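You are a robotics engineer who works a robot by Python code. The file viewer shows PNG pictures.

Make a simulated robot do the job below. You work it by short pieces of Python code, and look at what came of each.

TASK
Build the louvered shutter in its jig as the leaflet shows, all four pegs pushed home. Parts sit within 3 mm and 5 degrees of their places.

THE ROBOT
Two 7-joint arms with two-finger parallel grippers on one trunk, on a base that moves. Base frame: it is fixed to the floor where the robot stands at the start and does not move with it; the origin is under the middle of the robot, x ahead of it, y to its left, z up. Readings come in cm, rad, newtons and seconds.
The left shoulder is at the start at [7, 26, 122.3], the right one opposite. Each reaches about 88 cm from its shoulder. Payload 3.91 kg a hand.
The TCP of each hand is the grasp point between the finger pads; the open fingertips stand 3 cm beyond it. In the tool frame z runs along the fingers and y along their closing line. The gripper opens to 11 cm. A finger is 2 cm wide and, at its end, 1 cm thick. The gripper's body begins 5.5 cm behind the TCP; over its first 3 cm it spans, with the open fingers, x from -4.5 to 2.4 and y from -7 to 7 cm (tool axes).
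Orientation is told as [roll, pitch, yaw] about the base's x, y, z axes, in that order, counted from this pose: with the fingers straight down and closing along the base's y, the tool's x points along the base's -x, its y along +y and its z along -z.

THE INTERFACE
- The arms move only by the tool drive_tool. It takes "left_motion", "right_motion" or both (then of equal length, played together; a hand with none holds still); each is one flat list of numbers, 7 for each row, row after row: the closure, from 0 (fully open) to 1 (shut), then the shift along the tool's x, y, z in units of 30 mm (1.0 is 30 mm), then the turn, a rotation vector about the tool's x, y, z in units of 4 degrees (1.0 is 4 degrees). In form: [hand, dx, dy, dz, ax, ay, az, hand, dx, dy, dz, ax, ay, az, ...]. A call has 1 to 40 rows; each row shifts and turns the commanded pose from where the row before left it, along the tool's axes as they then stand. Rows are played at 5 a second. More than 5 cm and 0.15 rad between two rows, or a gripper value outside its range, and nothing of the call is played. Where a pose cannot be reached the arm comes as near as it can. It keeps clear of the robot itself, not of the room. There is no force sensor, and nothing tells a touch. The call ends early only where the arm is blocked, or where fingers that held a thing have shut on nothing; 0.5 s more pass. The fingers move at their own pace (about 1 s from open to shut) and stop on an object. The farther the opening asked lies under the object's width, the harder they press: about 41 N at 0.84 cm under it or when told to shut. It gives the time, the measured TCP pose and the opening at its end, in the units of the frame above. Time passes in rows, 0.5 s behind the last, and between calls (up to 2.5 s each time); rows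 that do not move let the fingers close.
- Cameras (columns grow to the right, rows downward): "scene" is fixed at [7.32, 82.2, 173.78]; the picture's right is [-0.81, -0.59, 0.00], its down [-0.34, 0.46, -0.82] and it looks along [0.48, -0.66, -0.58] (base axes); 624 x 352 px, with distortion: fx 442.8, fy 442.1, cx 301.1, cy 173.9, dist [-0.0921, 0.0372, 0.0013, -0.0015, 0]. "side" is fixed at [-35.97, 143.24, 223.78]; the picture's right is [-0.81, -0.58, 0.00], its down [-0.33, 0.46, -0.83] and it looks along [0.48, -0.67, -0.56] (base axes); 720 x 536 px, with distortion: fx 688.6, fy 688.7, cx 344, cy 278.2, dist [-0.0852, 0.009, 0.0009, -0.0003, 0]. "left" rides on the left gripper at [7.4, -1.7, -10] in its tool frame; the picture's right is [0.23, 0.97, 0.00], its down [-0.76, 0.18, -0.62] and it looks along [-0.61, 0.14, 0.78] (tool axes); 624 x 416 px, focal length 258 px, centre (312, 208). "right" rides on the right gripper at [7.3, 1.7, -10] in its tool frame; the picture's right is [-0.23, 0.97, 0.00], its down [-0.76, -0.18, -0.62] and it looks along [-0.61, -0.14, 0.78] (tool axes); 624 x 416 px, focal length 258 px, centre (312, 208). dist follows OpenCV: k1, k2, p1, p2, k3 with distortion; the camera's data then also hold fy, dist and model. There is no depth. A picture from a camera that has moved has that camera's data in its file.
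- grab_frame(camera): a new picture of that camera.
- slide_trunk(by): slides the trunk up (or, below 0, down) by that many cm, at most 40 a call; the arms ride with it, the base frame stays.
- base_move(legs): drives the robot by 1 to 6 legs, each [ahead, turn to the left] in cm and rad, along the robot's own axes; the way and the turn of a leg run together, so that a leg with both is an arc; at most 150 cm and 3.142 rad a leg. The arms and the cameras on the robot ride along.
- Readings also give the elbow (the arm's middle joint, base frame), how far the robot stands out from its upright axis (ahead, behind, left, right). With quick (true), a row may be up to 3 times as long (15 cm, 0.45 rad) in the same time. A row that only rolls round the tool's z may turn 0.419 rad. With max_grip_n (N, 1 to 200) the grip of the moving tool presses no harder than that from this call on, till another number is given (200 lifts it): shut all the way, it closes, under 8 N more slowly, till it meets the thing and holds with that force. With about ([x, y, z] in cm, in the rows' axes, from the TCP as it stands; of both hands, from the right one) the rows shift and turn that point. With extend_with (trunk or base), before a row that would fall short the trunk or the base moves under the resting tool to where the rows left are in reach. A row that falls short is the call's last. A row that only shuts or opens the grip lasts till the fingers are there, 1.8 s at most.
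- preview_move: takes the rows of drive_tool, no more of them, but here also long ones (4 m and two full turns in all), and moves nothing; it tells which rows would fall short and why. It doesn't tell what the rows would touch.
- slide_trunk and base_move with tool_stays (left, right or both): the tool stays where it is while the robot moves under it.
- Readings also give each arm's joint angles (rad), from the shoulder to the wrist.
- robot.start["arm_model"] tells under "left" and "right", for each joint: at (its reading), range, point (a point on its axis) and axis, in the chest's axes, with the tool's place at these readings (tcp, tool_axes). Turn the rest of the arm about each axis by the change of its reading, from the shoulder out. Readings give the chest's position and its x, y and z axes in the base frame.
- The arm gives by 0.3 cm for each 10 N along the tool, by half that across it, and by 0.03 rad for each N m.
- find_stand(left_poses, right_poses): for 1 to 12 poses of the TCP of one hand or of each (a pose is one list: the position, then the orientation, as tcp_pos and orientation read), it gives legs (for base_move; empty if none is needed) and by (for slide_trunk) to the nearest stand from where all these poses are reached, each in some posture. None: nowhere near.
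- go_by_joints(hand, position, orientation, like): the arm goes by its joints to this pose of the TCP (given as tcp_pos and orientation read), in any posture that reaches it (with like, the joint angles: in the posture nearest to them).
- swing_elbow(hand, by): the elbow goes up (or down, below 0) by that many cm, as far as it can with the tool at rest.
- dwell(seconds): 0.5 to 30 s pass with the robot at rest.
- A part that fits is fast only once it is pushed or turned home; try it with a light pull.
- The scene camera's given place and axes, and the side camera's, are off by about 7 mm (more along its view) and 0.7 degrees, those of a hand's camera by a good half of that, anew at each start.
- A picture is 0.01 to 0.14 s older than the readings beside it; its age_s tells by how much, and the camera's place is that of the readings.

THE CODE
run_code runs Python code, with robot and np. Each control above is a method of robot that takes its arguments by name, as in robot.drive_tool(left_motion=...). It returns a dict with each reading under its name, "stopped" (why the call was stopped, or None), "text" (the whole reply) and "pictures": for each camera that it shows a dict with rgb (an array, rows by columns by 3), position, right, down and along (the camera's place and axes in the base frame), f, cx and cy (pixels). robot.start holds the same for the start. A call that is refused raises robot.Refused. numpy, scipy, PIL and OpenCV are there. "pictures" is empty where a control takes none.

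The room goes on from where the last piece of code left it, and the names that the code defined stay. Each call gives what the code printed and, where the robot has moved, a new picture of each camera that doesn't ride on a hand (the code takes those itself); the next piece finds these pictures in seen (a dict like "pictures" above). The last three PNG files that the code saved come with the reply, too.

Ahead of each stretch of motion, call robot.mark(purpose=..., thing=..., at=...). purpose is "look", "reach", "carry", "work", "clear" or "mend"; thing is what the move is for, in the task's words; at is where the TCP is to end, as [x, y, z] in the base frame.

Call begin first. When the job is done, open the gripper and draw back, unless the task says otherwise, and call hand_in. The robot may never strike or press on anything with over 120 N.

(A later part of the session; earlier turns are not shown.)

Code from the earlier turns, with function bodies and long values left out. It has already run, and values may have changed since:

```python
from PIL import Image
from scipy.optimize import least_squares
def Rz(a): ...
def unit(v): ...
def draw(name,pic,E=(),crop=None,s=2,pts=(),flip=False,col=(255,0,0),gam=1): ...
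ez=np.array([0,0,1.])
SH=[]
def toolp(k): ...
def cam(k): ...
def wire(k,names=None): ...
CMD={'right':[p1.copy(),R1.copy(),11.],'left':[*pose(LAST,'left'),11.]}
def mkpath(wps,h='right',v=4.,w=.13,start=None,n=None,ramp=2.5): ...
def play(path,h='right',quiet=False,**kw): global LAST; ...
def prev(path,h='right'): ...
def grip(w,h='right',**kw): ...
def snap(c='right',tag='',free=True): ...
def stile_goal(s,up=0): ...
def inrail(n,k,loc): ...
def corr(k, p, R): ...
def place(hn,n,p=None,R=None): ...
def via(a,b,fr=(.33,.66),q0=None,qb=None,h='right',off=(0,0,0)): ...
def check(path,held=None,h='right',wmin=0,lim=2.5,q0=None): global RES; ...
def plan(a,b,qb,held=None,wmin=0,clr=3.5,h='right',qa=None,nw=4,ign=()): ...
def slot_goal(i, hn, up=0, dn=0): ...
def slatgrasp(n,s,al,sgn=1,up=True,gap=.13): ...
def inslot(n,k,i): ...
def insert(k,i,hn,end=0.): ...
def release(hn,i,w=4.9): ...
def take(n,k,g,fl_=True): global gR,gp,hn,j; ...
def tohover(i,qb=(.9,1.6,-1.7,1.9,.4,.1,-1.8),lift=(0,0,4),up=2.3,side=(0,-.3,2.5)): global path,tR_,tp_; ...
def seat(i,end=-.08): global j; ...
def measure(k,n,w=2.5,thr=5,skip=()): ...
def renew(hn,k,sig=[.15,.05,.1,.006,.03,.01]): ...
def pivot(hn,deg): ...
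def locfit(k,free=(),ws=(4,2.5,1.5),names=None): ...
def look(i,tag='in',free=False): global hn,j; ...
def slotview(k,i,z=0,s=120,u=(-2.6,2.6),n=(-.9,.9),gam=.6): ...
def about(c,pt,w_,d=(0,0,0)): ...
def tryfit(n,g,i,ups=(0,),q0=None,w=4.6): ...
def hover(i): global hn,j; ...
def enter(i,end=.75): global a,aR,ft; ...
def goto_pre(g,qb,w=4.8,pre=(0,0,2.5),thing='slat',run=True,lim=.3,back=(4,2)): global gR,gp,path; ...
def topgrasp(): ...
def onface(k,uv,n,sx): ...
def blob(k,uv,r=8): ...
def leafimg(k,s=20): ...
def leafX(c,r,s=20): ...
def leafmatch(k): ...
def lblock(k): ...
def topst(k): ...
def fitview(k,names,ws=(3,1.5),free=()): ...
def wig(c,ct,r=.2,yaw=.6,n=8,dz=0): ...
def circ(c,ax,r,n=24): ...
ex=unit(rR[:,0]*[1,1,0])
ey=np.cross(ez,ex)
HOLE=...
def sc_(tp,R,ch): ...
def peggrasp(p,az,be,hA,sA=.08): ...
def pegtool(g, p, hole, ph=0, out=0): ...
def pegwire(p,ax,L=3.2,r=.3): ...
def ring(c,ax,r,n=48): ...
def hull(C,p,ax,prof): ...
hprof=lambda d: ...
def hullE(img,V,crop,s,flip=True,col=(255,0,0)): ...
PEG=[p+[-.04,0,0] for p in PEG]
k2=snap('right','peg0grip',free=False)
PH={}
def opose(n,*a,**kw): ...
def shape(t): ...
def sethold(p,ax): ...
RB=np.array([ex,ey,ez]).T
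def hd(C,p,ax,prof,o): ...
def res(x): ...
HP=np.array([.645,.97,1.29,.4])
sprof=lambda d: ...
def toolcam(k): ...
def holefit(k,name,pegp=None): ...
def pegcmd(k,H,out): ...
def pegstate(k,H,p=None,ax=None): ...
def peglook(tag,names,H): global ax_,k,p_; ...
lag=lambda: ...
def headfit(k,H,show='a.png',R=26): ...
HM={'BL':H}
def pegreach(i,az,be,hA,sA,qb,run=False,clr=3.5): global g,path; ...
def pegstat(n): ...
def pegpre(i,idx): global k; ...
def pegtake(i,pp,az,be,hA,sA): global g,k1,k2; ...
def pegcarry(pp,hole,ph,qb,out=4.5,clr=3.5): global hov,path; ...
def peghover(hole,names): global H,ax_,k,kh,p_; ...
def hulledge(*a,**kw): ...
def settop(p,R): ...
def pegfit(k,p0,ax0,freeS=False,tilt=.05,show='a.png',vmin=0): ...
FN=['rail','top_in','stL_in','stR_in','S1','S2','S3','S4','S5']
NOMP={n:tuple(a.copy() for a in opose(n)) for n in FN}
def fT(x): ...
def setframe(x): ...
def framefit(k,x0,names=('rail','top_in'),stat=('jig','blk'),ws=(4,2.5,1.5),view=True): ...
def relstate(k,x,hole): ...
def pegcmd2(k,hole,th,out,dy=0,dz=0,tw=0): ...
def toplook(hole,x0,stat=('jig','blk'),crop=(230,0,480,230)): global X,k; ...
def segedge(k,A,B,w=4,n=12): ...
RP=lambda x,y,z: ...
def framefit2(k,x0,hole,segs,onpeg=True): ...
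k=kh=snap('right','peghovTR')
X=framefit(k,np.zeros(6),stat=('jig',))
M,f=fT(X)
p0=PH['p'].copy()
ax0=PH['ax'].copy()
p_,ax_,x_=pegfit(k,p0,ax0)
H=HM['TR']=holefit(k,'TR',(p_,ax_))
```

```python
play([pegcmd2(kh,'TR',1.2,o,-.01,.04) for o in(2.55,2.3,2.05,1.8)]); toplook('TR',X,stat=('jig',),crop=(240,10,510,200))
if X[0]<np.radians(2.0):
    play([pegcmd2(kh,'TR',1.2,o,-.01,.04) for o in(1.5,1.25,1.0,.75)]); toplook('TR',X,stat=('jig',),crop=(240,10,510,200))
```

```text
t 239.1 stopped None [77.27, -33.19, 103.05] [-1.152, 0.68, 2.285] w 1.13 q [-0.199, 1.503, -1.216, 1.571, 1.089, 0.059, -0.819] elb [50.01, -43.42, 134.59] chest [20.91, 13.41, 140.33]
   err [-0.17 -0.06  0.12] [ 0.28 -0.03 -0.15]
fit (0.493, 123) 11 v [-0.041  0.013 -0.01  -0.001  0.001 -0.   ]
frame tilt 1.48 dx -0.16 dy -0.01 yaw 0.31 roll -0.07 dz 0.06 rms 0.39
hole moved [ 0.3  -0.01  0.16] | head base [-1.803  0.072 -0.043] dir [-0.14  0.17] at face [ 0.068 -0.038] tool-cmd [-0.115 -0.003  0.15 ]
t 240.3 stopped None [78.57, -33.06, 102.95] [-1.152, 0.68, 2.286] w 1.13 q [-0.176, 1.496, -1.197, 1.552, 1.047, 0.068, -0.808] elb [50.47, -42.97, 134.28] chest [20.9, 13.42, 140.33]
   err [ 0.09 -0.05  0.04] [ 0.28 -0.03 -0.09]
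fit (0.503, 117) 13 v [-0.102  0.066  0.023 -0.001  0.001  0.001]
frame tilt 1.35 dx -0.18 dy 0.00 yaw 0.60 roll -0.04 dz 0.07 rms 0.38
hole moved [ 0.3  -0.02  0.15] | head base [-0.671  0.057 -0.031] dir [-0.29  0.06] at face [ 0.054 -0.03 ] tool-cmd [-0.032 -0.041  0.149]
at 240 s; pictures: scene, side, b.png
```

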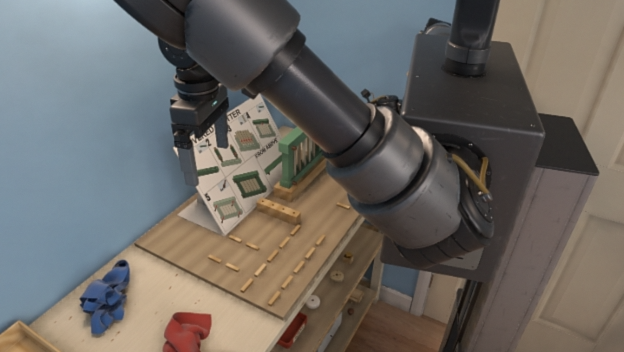

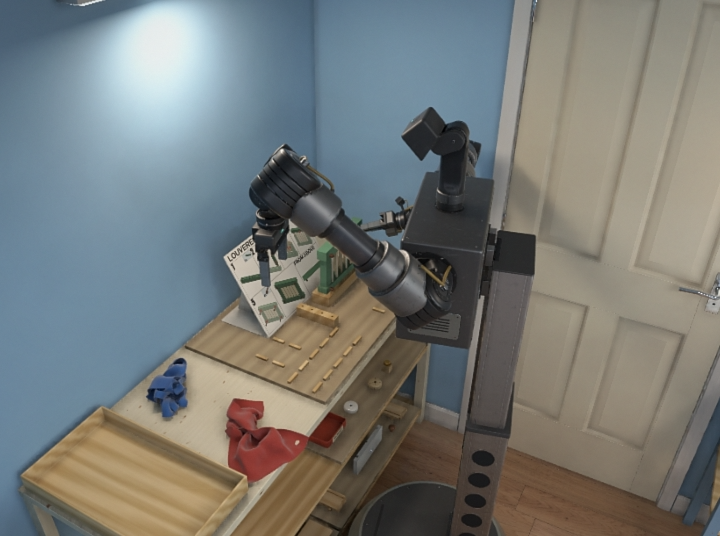

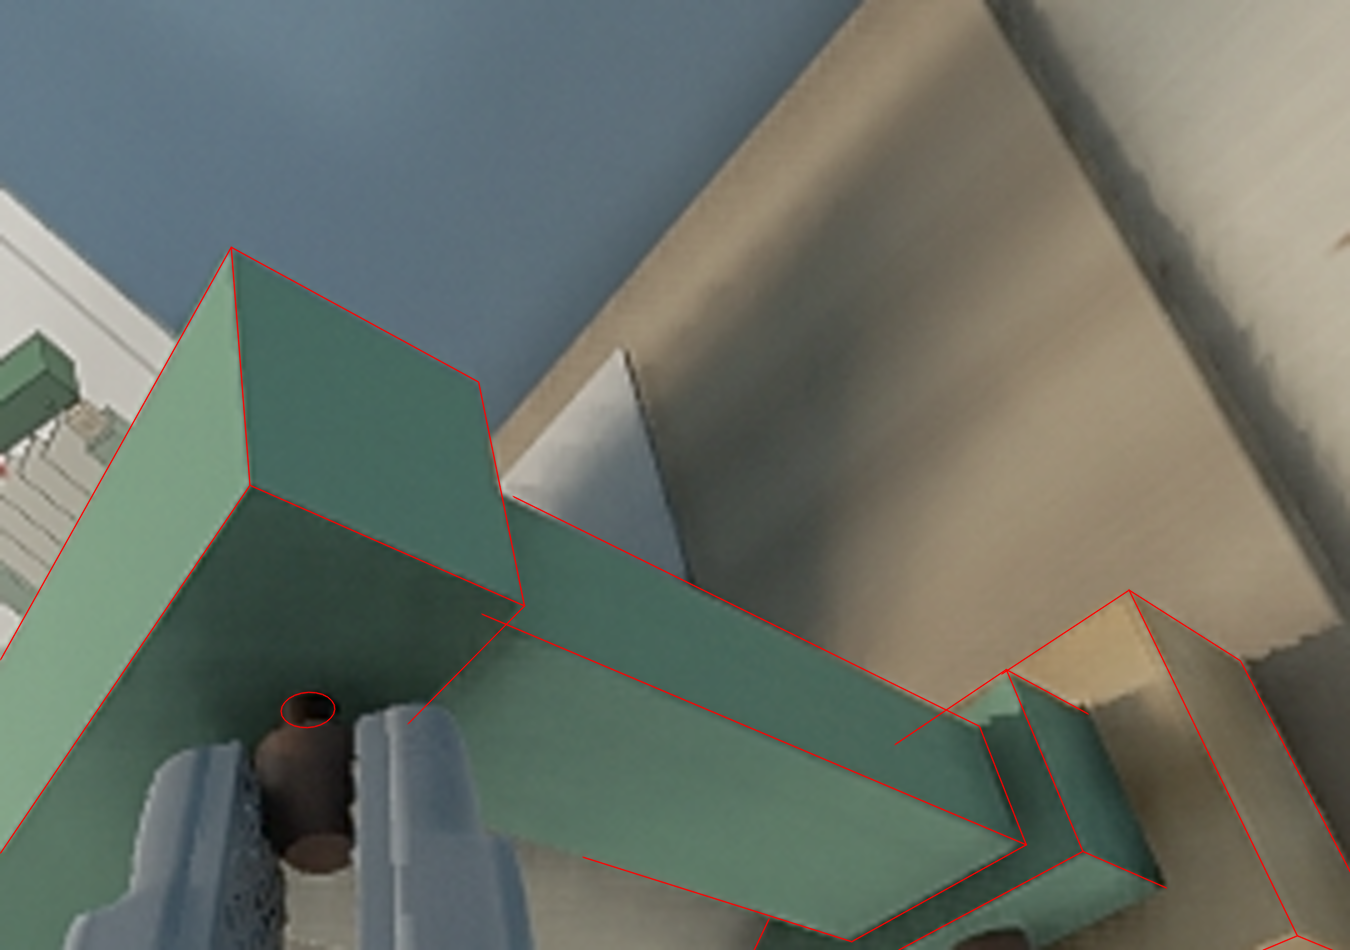

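```python
play([pegcmd2(kh,'TR',th,o,-.02,.03) for th,o in((1.2,.45),(1.2,.2),(1.3,0),(1.5,-.1))]); toplook('TR',X,stat=('jig',),crop=(240,10,510,220)); kP=k
```

```text
t 241.5 stopped None [79.42, -33.04, 103.15] [-1.15, 0.681, 2.29] w 1.13 q [-0.157, 1.491, -1.183, 1.536, 1.012, 0.075, -0.799] elb [50.43, -43.2, 134.34] chest [20.89, 13.44, 140.34]
   err [ 0.01 -0.13  0.23] [ 0.21 -0.3   0.07]
fit (0.43, 101) 14 v [-0.036  0.079 -0.091 -0.     0.001  0.002]
frame tilt 2.84 dx -0.11 dy 0.01 yaw 0.74 roll 0.01 dz 0.04 rms 0.35
hole moved [ 0.8  -0.03  0.2 ] | head base [-0.228  0.055 -0.093] dir [-0.26  1.46] at face [ 0.054 -0.088] tool-cmd [-0.022 -0.045  0.126]
at 242 s; pictures: scene, side, b.png
```

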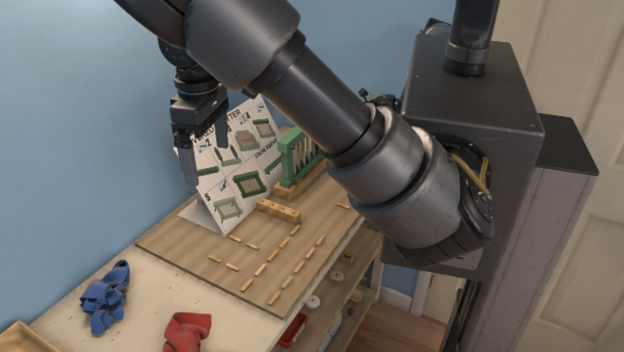

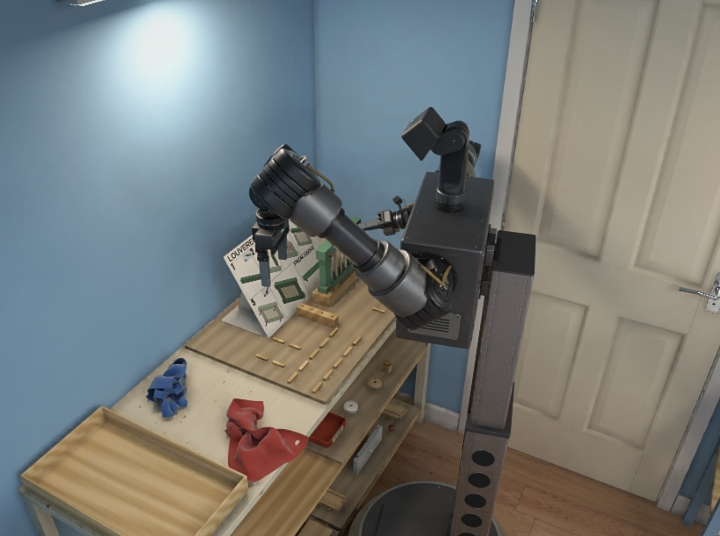

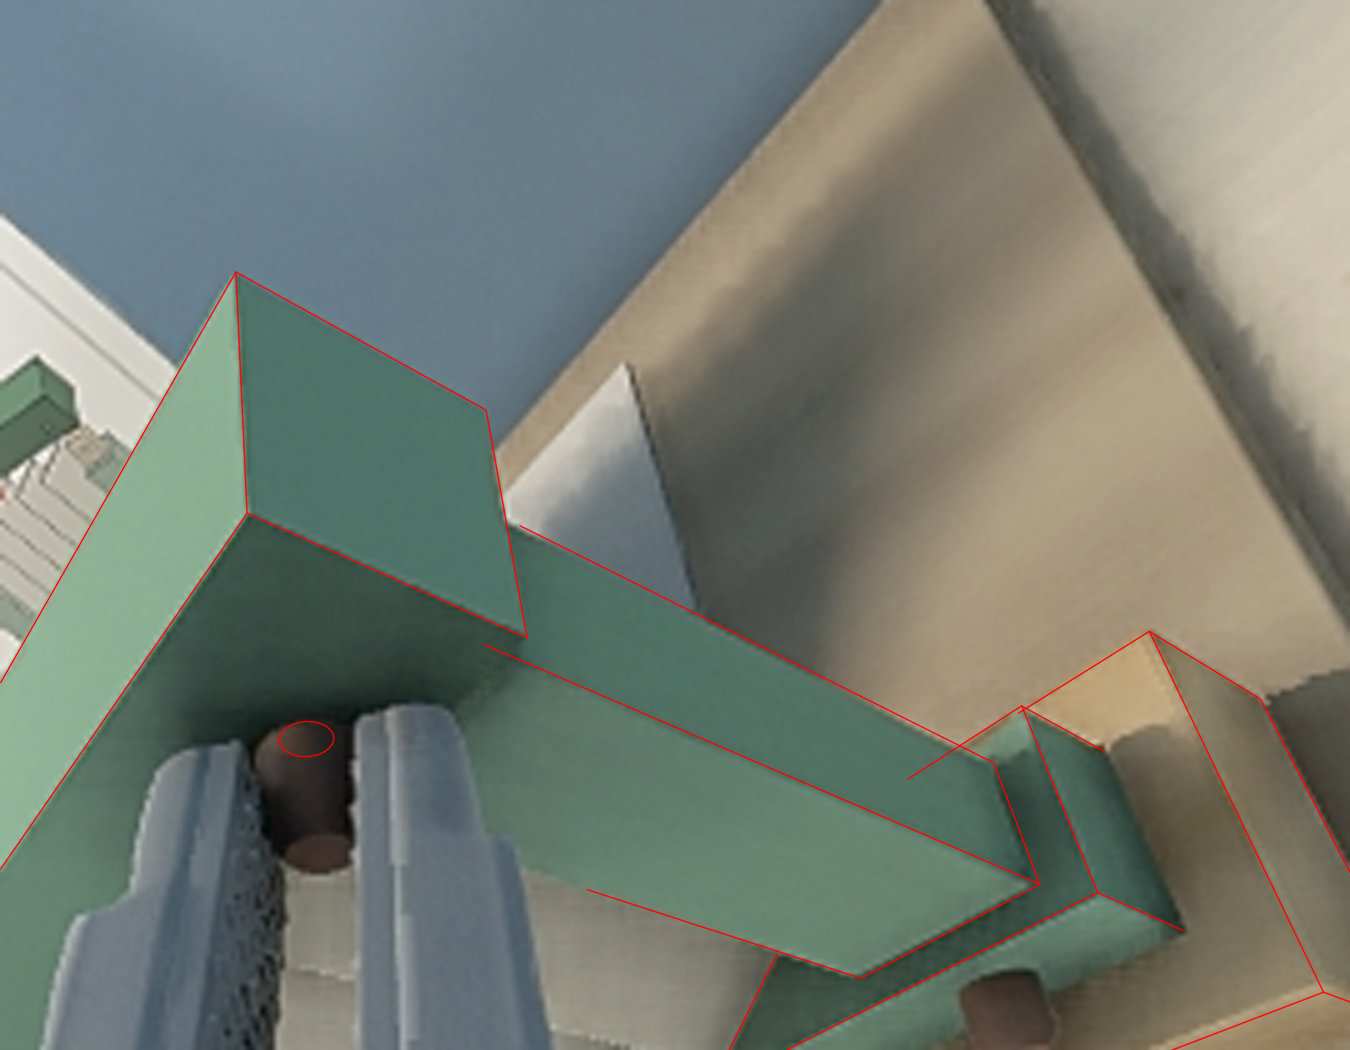

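```python
play([pegcmd2(kh,'TR',th,o,-.02,.05) for th,o in((2.0,0.02),(2.5,.12))]); toplook('TR',X,stat=('jig',),crop=(240,10,510,220))
```

```text
t 242.5 stopped None [79.46, -33.03, 103.18] [-1.124, 0.675, 2.305] w 1.13 q [-0.154, 1.508, -1.182, 1.553, 0.991, 0.068, -0.799] elb [50.67, -43.25, 134.82] chest [20.93, 13.4, 140.33]
   err [-0.02 -0.13  0.13] [-0.19 -0.2  -0.  ]
fit (0.487, 109) 14 v [-0.041  0.004  0.044 -0.001 -0.    -0.001]
frame tilt 2.68 dx -0.24 dy -0.02 yaw 0.62 roll -0.09 dz 0.08 rms 0.41
hole moved [ 0.6  -0.03  0.24] | head base [-0.018  0.01  -0.007] dir [-0.31  0.33] at face [ 0.01  -0.007] tool-cmd [-0.057 -0.072  0.169]
at 242 s; pictures: scene, side, b.png
```

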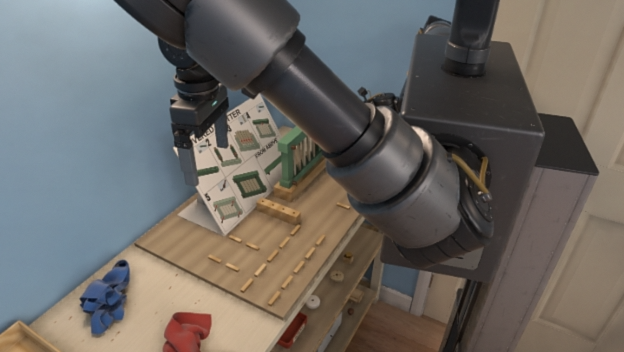

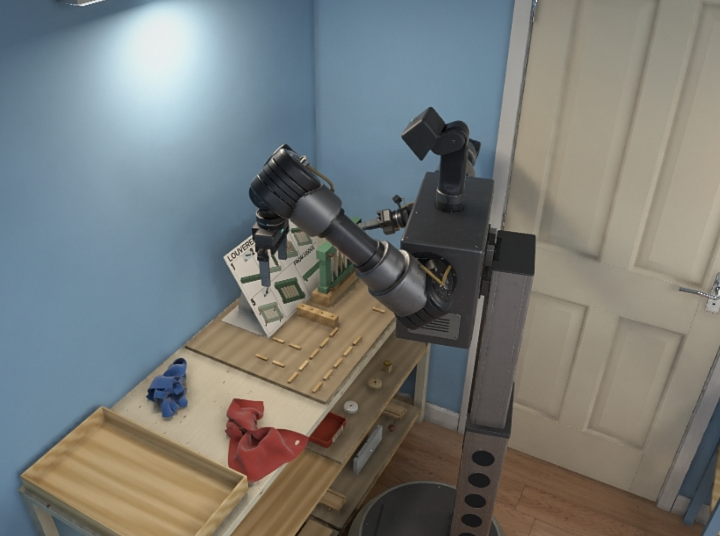

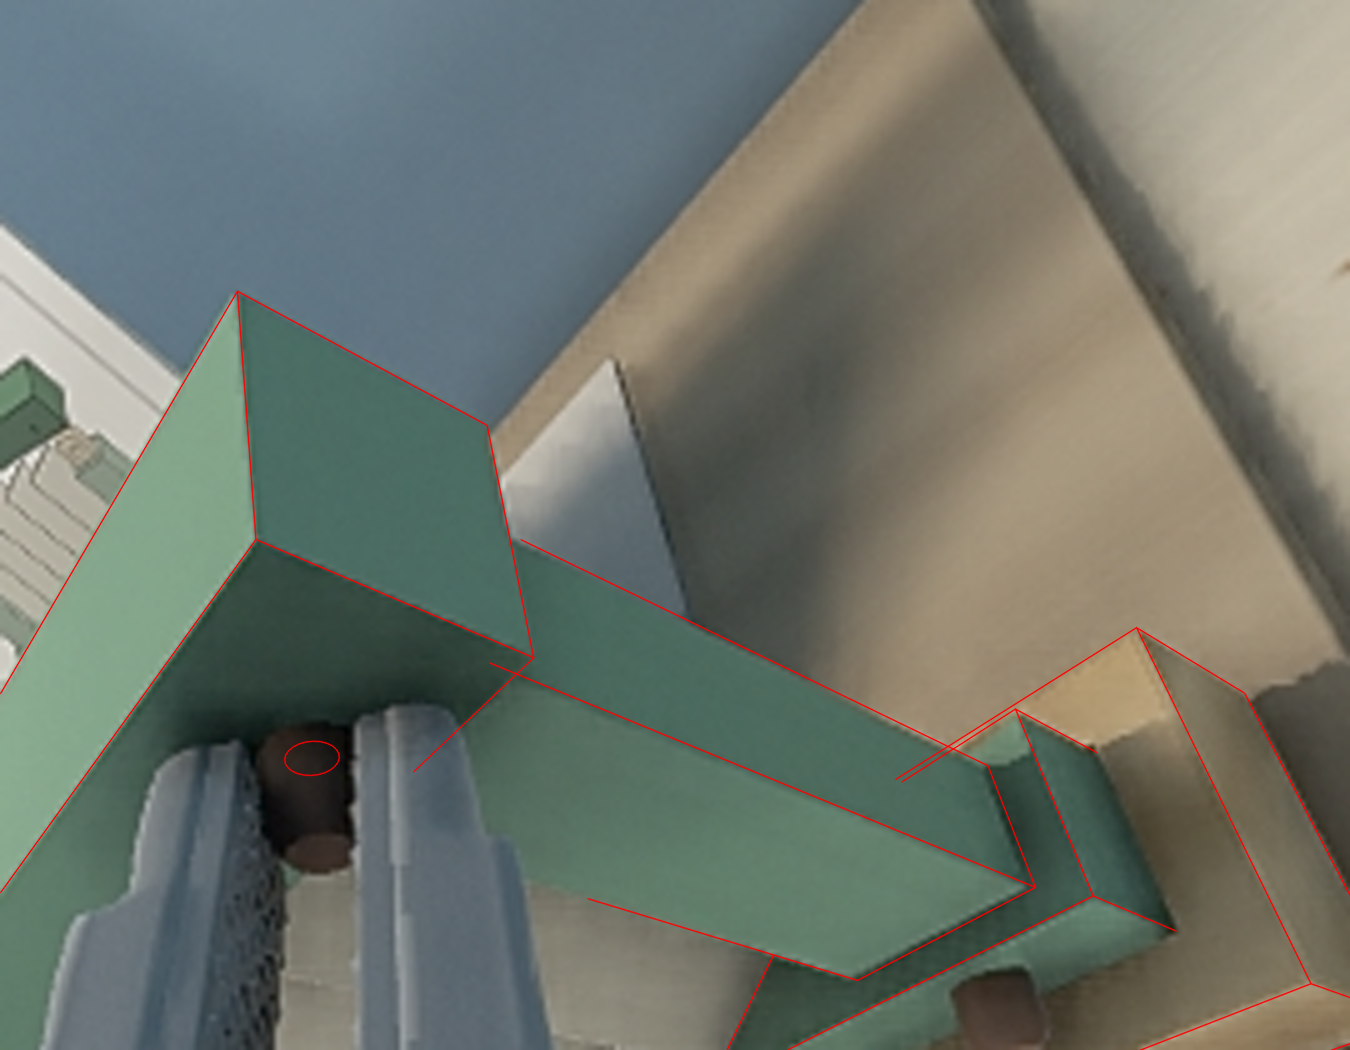

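```python
play([pegcmd2(kh,'TR',th,o,-.01,dz) for th,o,dz in((1.8,.1,.04),(1.1,.09,.03),(.5,.08,.02),(.25,.07,.02))]); toplook('TR',[.008,-.05,0,0,0,.03],stat=('jig',),crop=(240,10,510,220))
```

```text
t 243.6 stopped None [78.92, -33.07, 102.95] [-1.162, 0.693, 2.283] w 1.13 q [-0.169, 1.485, -1.19, 1.538, 1.044, 0.073, -0.812] elb [50.34, -43.27, 134.22] chest [20.91, 13.42, 140.33]
   err [ 0.04 -0.11  0.18] [-0.11  0.09  0.1 ]
fit (0.426, 110) 14 v [-0.047  0.082 -0.001  0.001  0.002 -0.   ]
frame tilt 0.30 dx 0.01 dy -0.00 yaw 0.14 roll -0.04 dz 0.04 rms 0.32
hole moved [ 0.12 -0.    0.07] | head base [-0.014  0.026 -0.009] dir [ 0.25 -0.31] at face [ 0.026 -0.009] tool-cmd [ 0.03  -0.045  0.177]
at 244 s; pictures: scene, side, b.png
```

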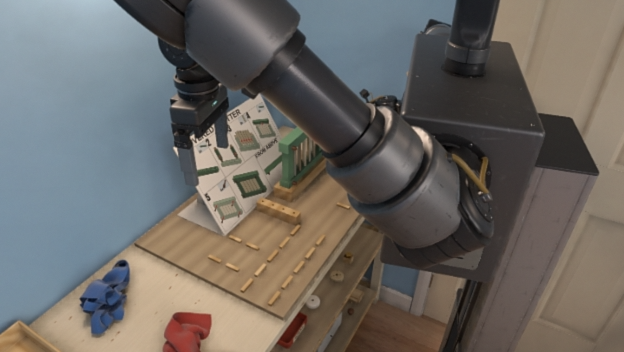

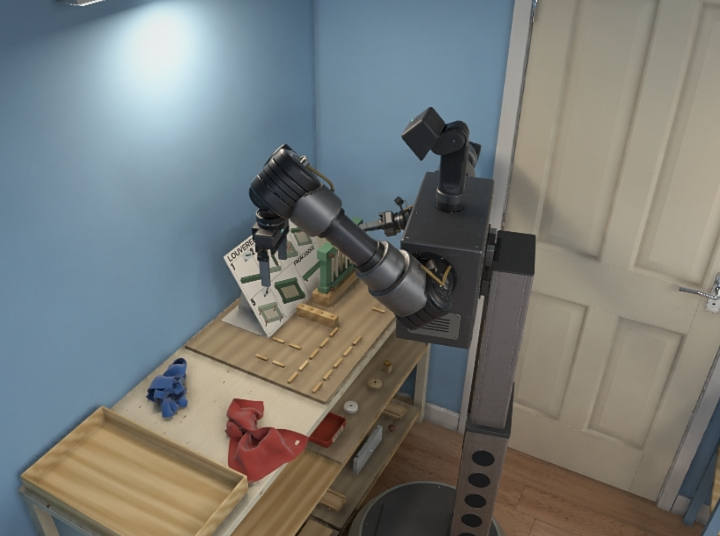

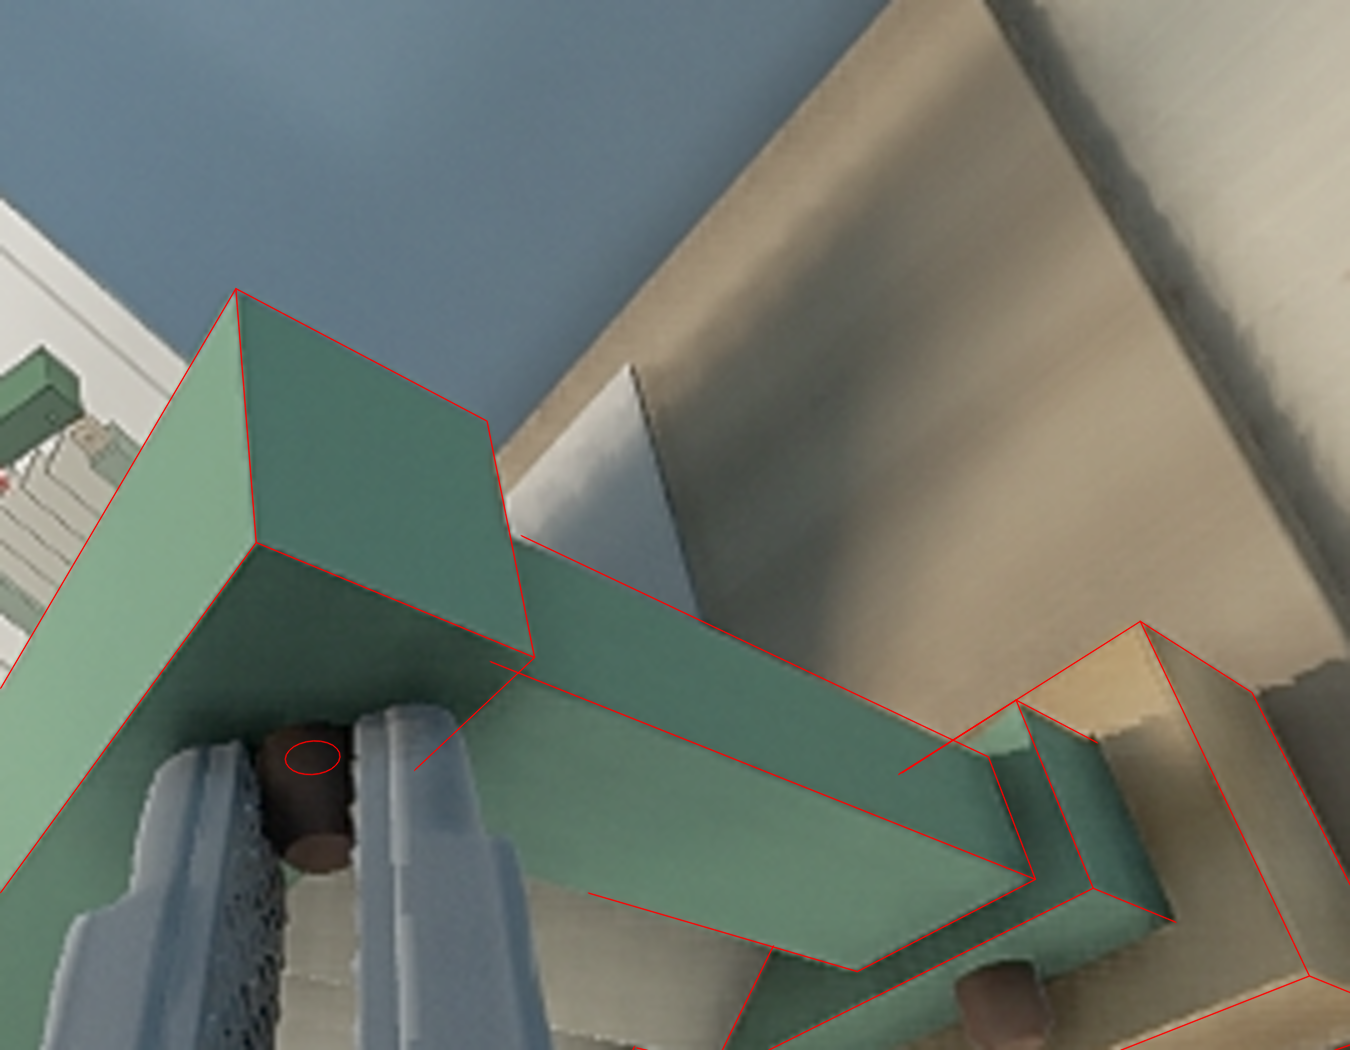

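```python
setframe(np.zeros(6)); pegstat('TR'); c0=tuple(CMD['right']); end=c0[0]-ex*11+ey*2+ez*1.5
robot.mark(purpose='clear',thing='peg',at=end.tolist()); grip(2.8)
path=mkpath([(c0[0]-ex*3,c0[1],4.5),(end,c0[1],11)],v=2.2,ramp=3); d=check(path[1:],lim=4)
if prev(path): play(path)
k=snap('right','final'); X=framefit(k,np.zeros(6),stat=('jig','blk')); M,f=fT(X)
ims=[]
for n in('TL','TR','BL','BR'):
    print(n,end=' '); headfit(k,f(HM[n]),'t.png',R=14); ims.append(np.array(Image.open('t.png')))
Image.fromarray(np.vstack([np.hstack(ims[:2]),np.hstack(ims[2:])])).save('a.png')
draw('b.png',cam(k),s=2,gam=.8); draw('c.png',cam(k),wire(k),(140,0,480,260),4,gam=.8);
```

```text
t 244.2 stopped None [78.84, -33.03, 103.06] [-1.17, 0.69, 2.276] w 2.85 q [-0.171, 1.482, -1.189, 1.531, 1.052, 0.077, -0.808] elb [50.6, -43.18, 133.87] chest [20.86, 13.44, 140.34]
   err [-0.04 -0.07  0.29] [ 0.25 -0.07 -0.01]
7 rows; ik err 0.000 margin 0.05 [-0.39  1.52 -1.35  1.77  1.42  0.04 -1.  ] fing-hTR 1.15@0 fing-stR_in 2.34@0 fing-S5 3.80@0 fing-top_in 1.72@0
preview: every row is in reach
t 246.3 stopped None [67.74, -32.24, 104.48] [-1.162, 0.697, 2.274] w 10.98 q [-0.396, 1.524, -1.349, 1.778, 1.424, 0.037, -1.012] elb [49.21, -43.82, 135.71] chest [20.89, 13.44, 140.33]
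   err [ 0.01 -0.02  0.21] [-0.28 -0.06 -0.42]
fit (0.435, 218) 14 v [-0.094 -0.003  0.026 -0.001 -0.001 -0.002]
frame tilt -0.04 dx 0.03 dy -0.00 yaw 0.01 roll 0.09 dz -0.00 rms 0.29
TL head out by [0.068] rms 0.51
TR head out by [0.149] rms 0.81
BL head out by [0.019] rms 0.39
BR head out by [0.073] rms 0.36
at 246 s; pictures: scene, side, a.png, b.png, c.png
```

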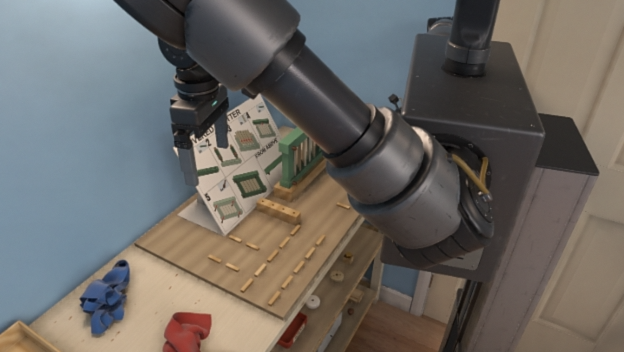

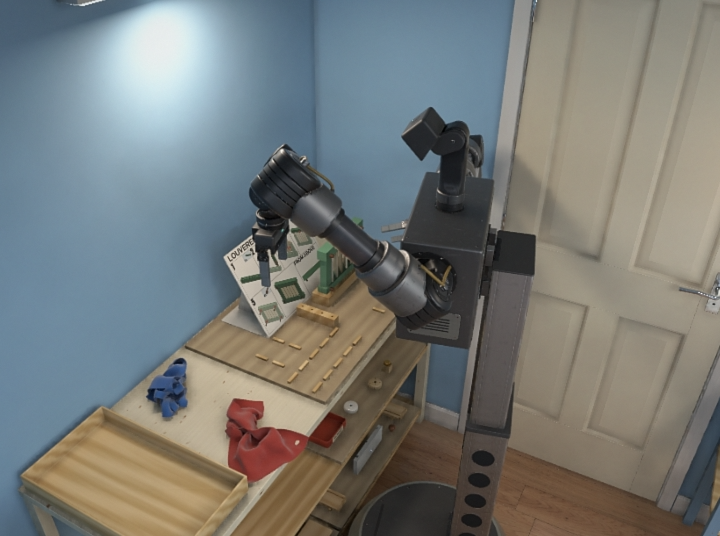

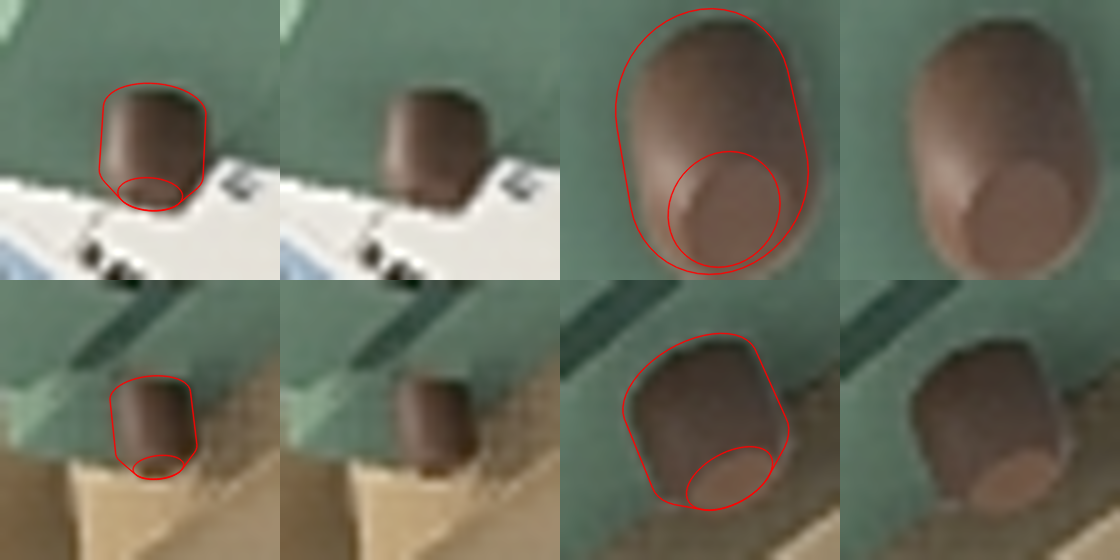

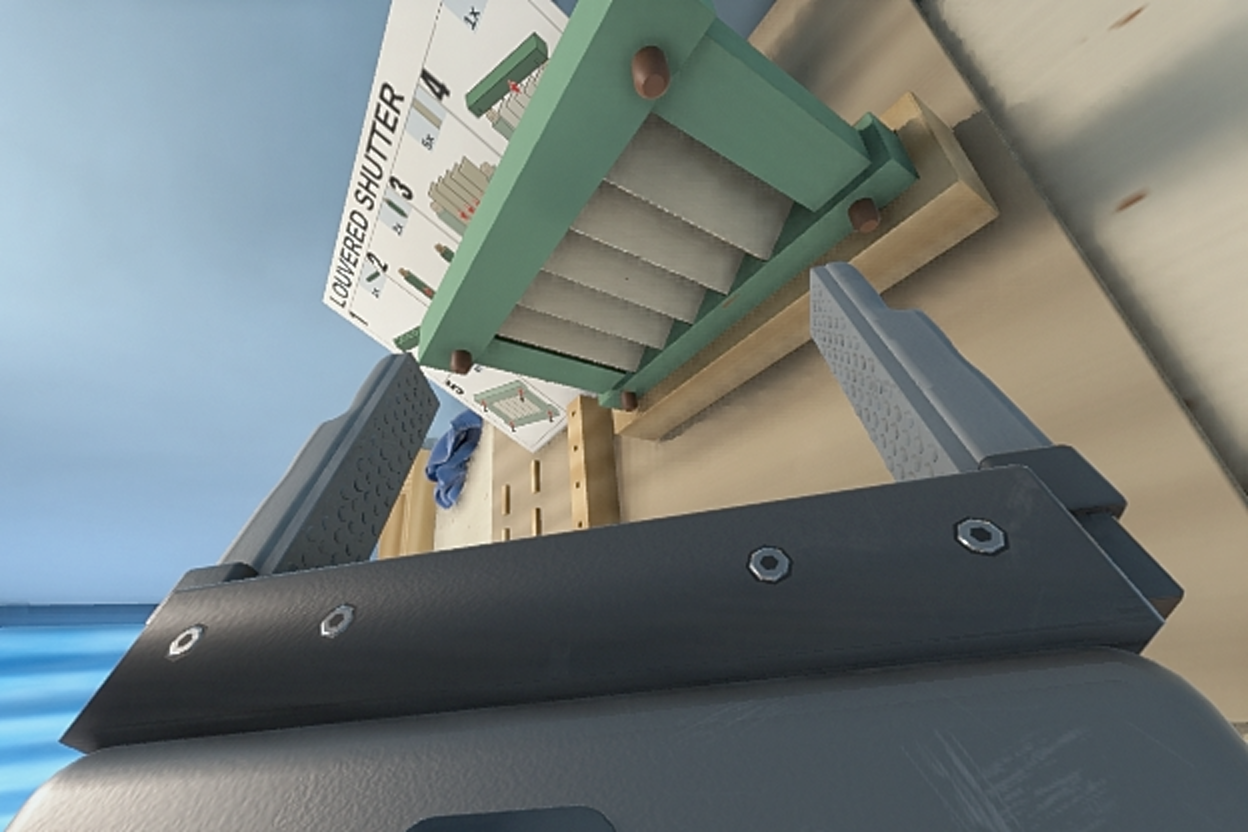

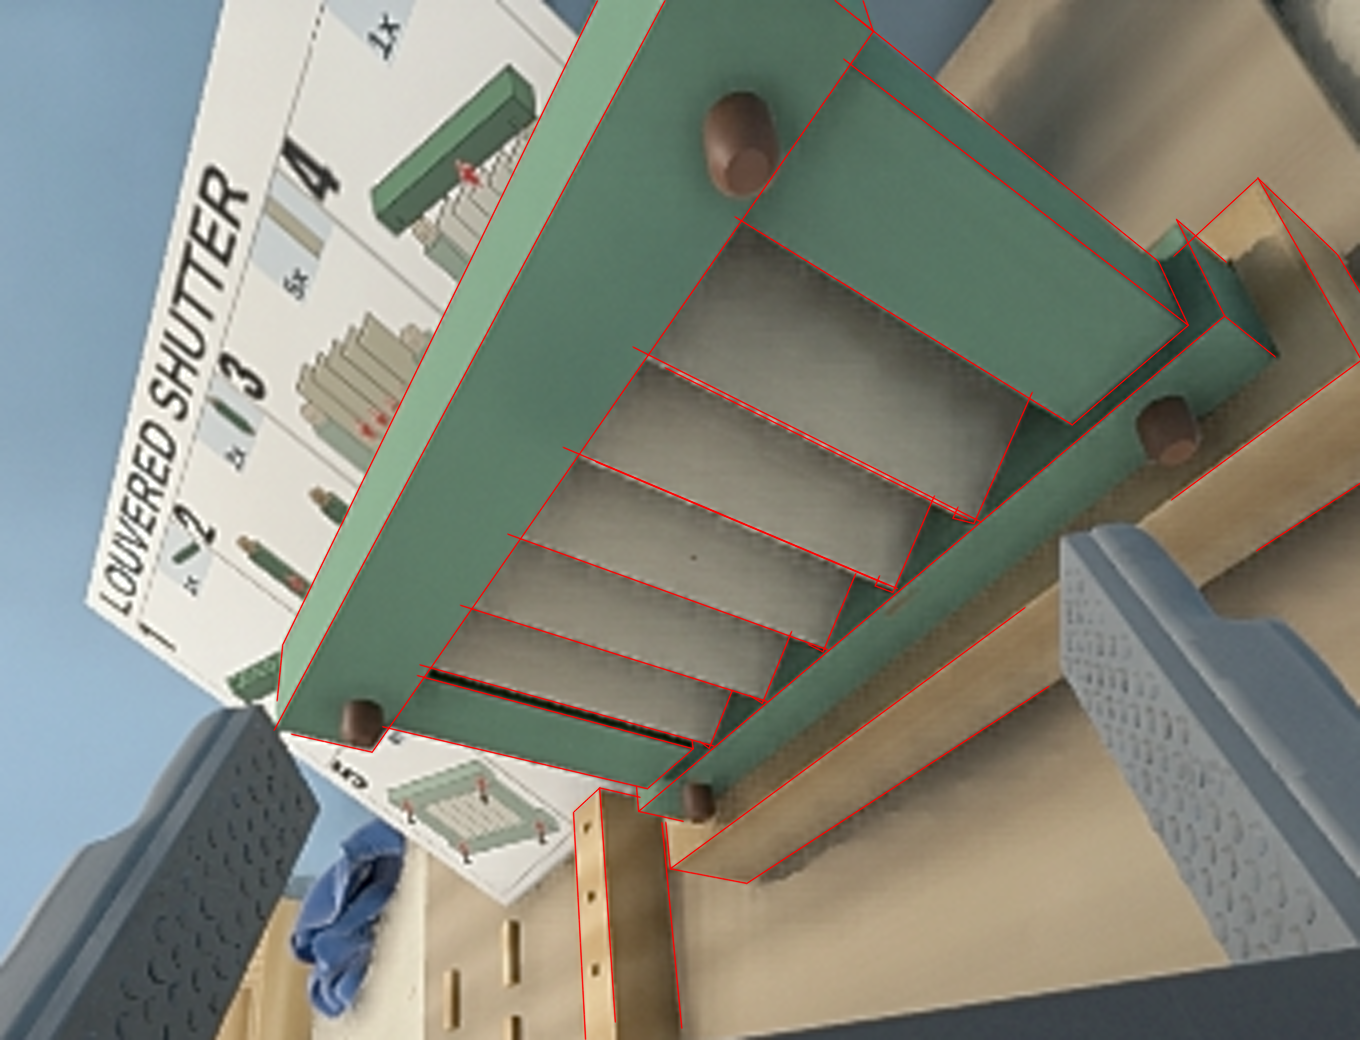

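```python
C=cam(k)
for n in('TL','TR','BL','BR'):
    x=np.zeros(2); Hh=f(HOLE[n])
    for w in(2.5,1.5,1.5):
        p=Hh-ex*x[0]-ez*x[1]; o1=hulledge(SH[k]['rgb'],hull(C,p,-ex,hprof(HP))[0],w,50)
        s_=least_squares(lambda x:hd(C,Hh-ex*x[0]-ez*x[1],-ex,hprof(HP),o1),x,loss='soft_l1',f_scale=.3); x=s_.x
    print(n,'out, sag',x.round(3),np.std(s_.fun).round(2))
for n in FN:
    p,R=NOMP[n]; print(n,((p-NOMP['rail'][0])@RB).round(2),'lean',np.degrees(np.arccos(np.abs(R[2]).max().clip(0,1))).round(1))
Image.fromarray(np.hstack([draw(None,robot.start['pictures']['side'],(),(0,180,480,536),1.5),draw(None,seen['side'],(),(0,180,480,536),1.5)])).save('a.png')
```

```text
TL out, sag [0.056 0.083] 0.31
TR out, sag [0.099 0.071] 0.41
BL out, sag [0.019 0.072] 0.24
BR out, sag [0.078 0.025] 0.31
rail [0. 0. 0.] lean 0.1
top_in [ 0.  0. 11.] lean 0.0
stL_in [ 0.04 10.49  5.47] lean 0.2
stR_in [ -0.   -10.53   5.42] lean 0.1
S1 [0.01 6.61 5.45] lean 0.1
S2 [-0.01  3.32  5.46] lean 0.0
S3 [-0.04 -0.03  5.49] lean 0.0
S4 [-0.04 -3.4   5.57] lean 0.1
S5 [-0.03 -6.65  5.5 ] lean 0.5
at 246 s; pictures: a.png
```

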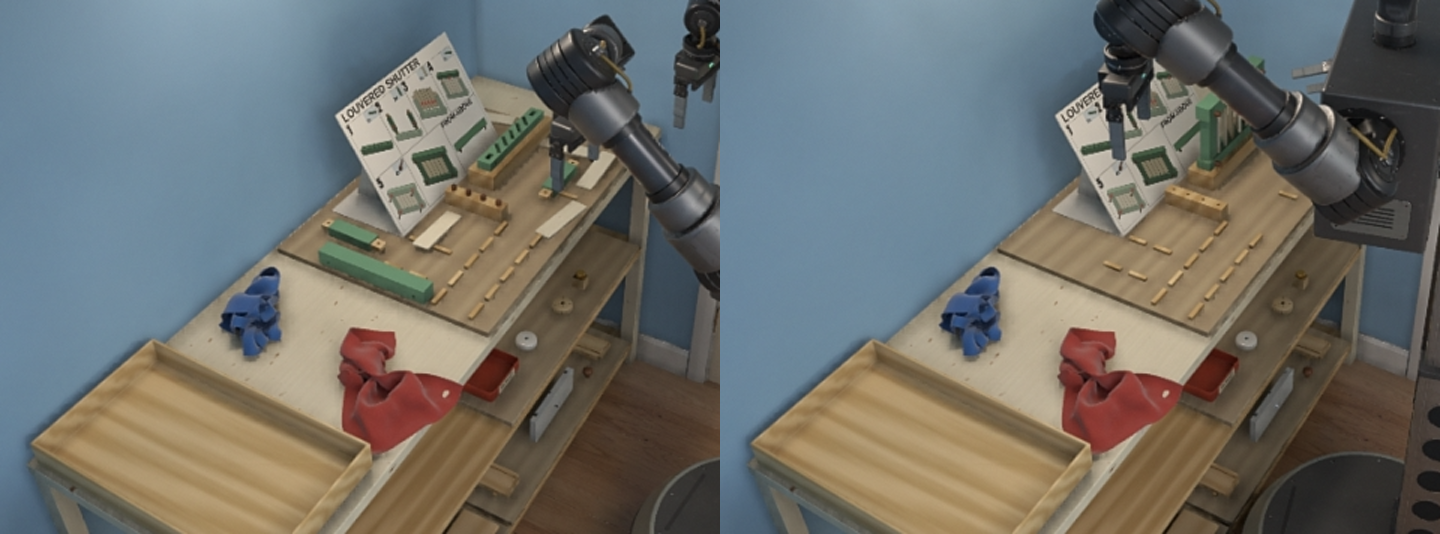

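Request:
hand_in()

```text
Handed in.
```

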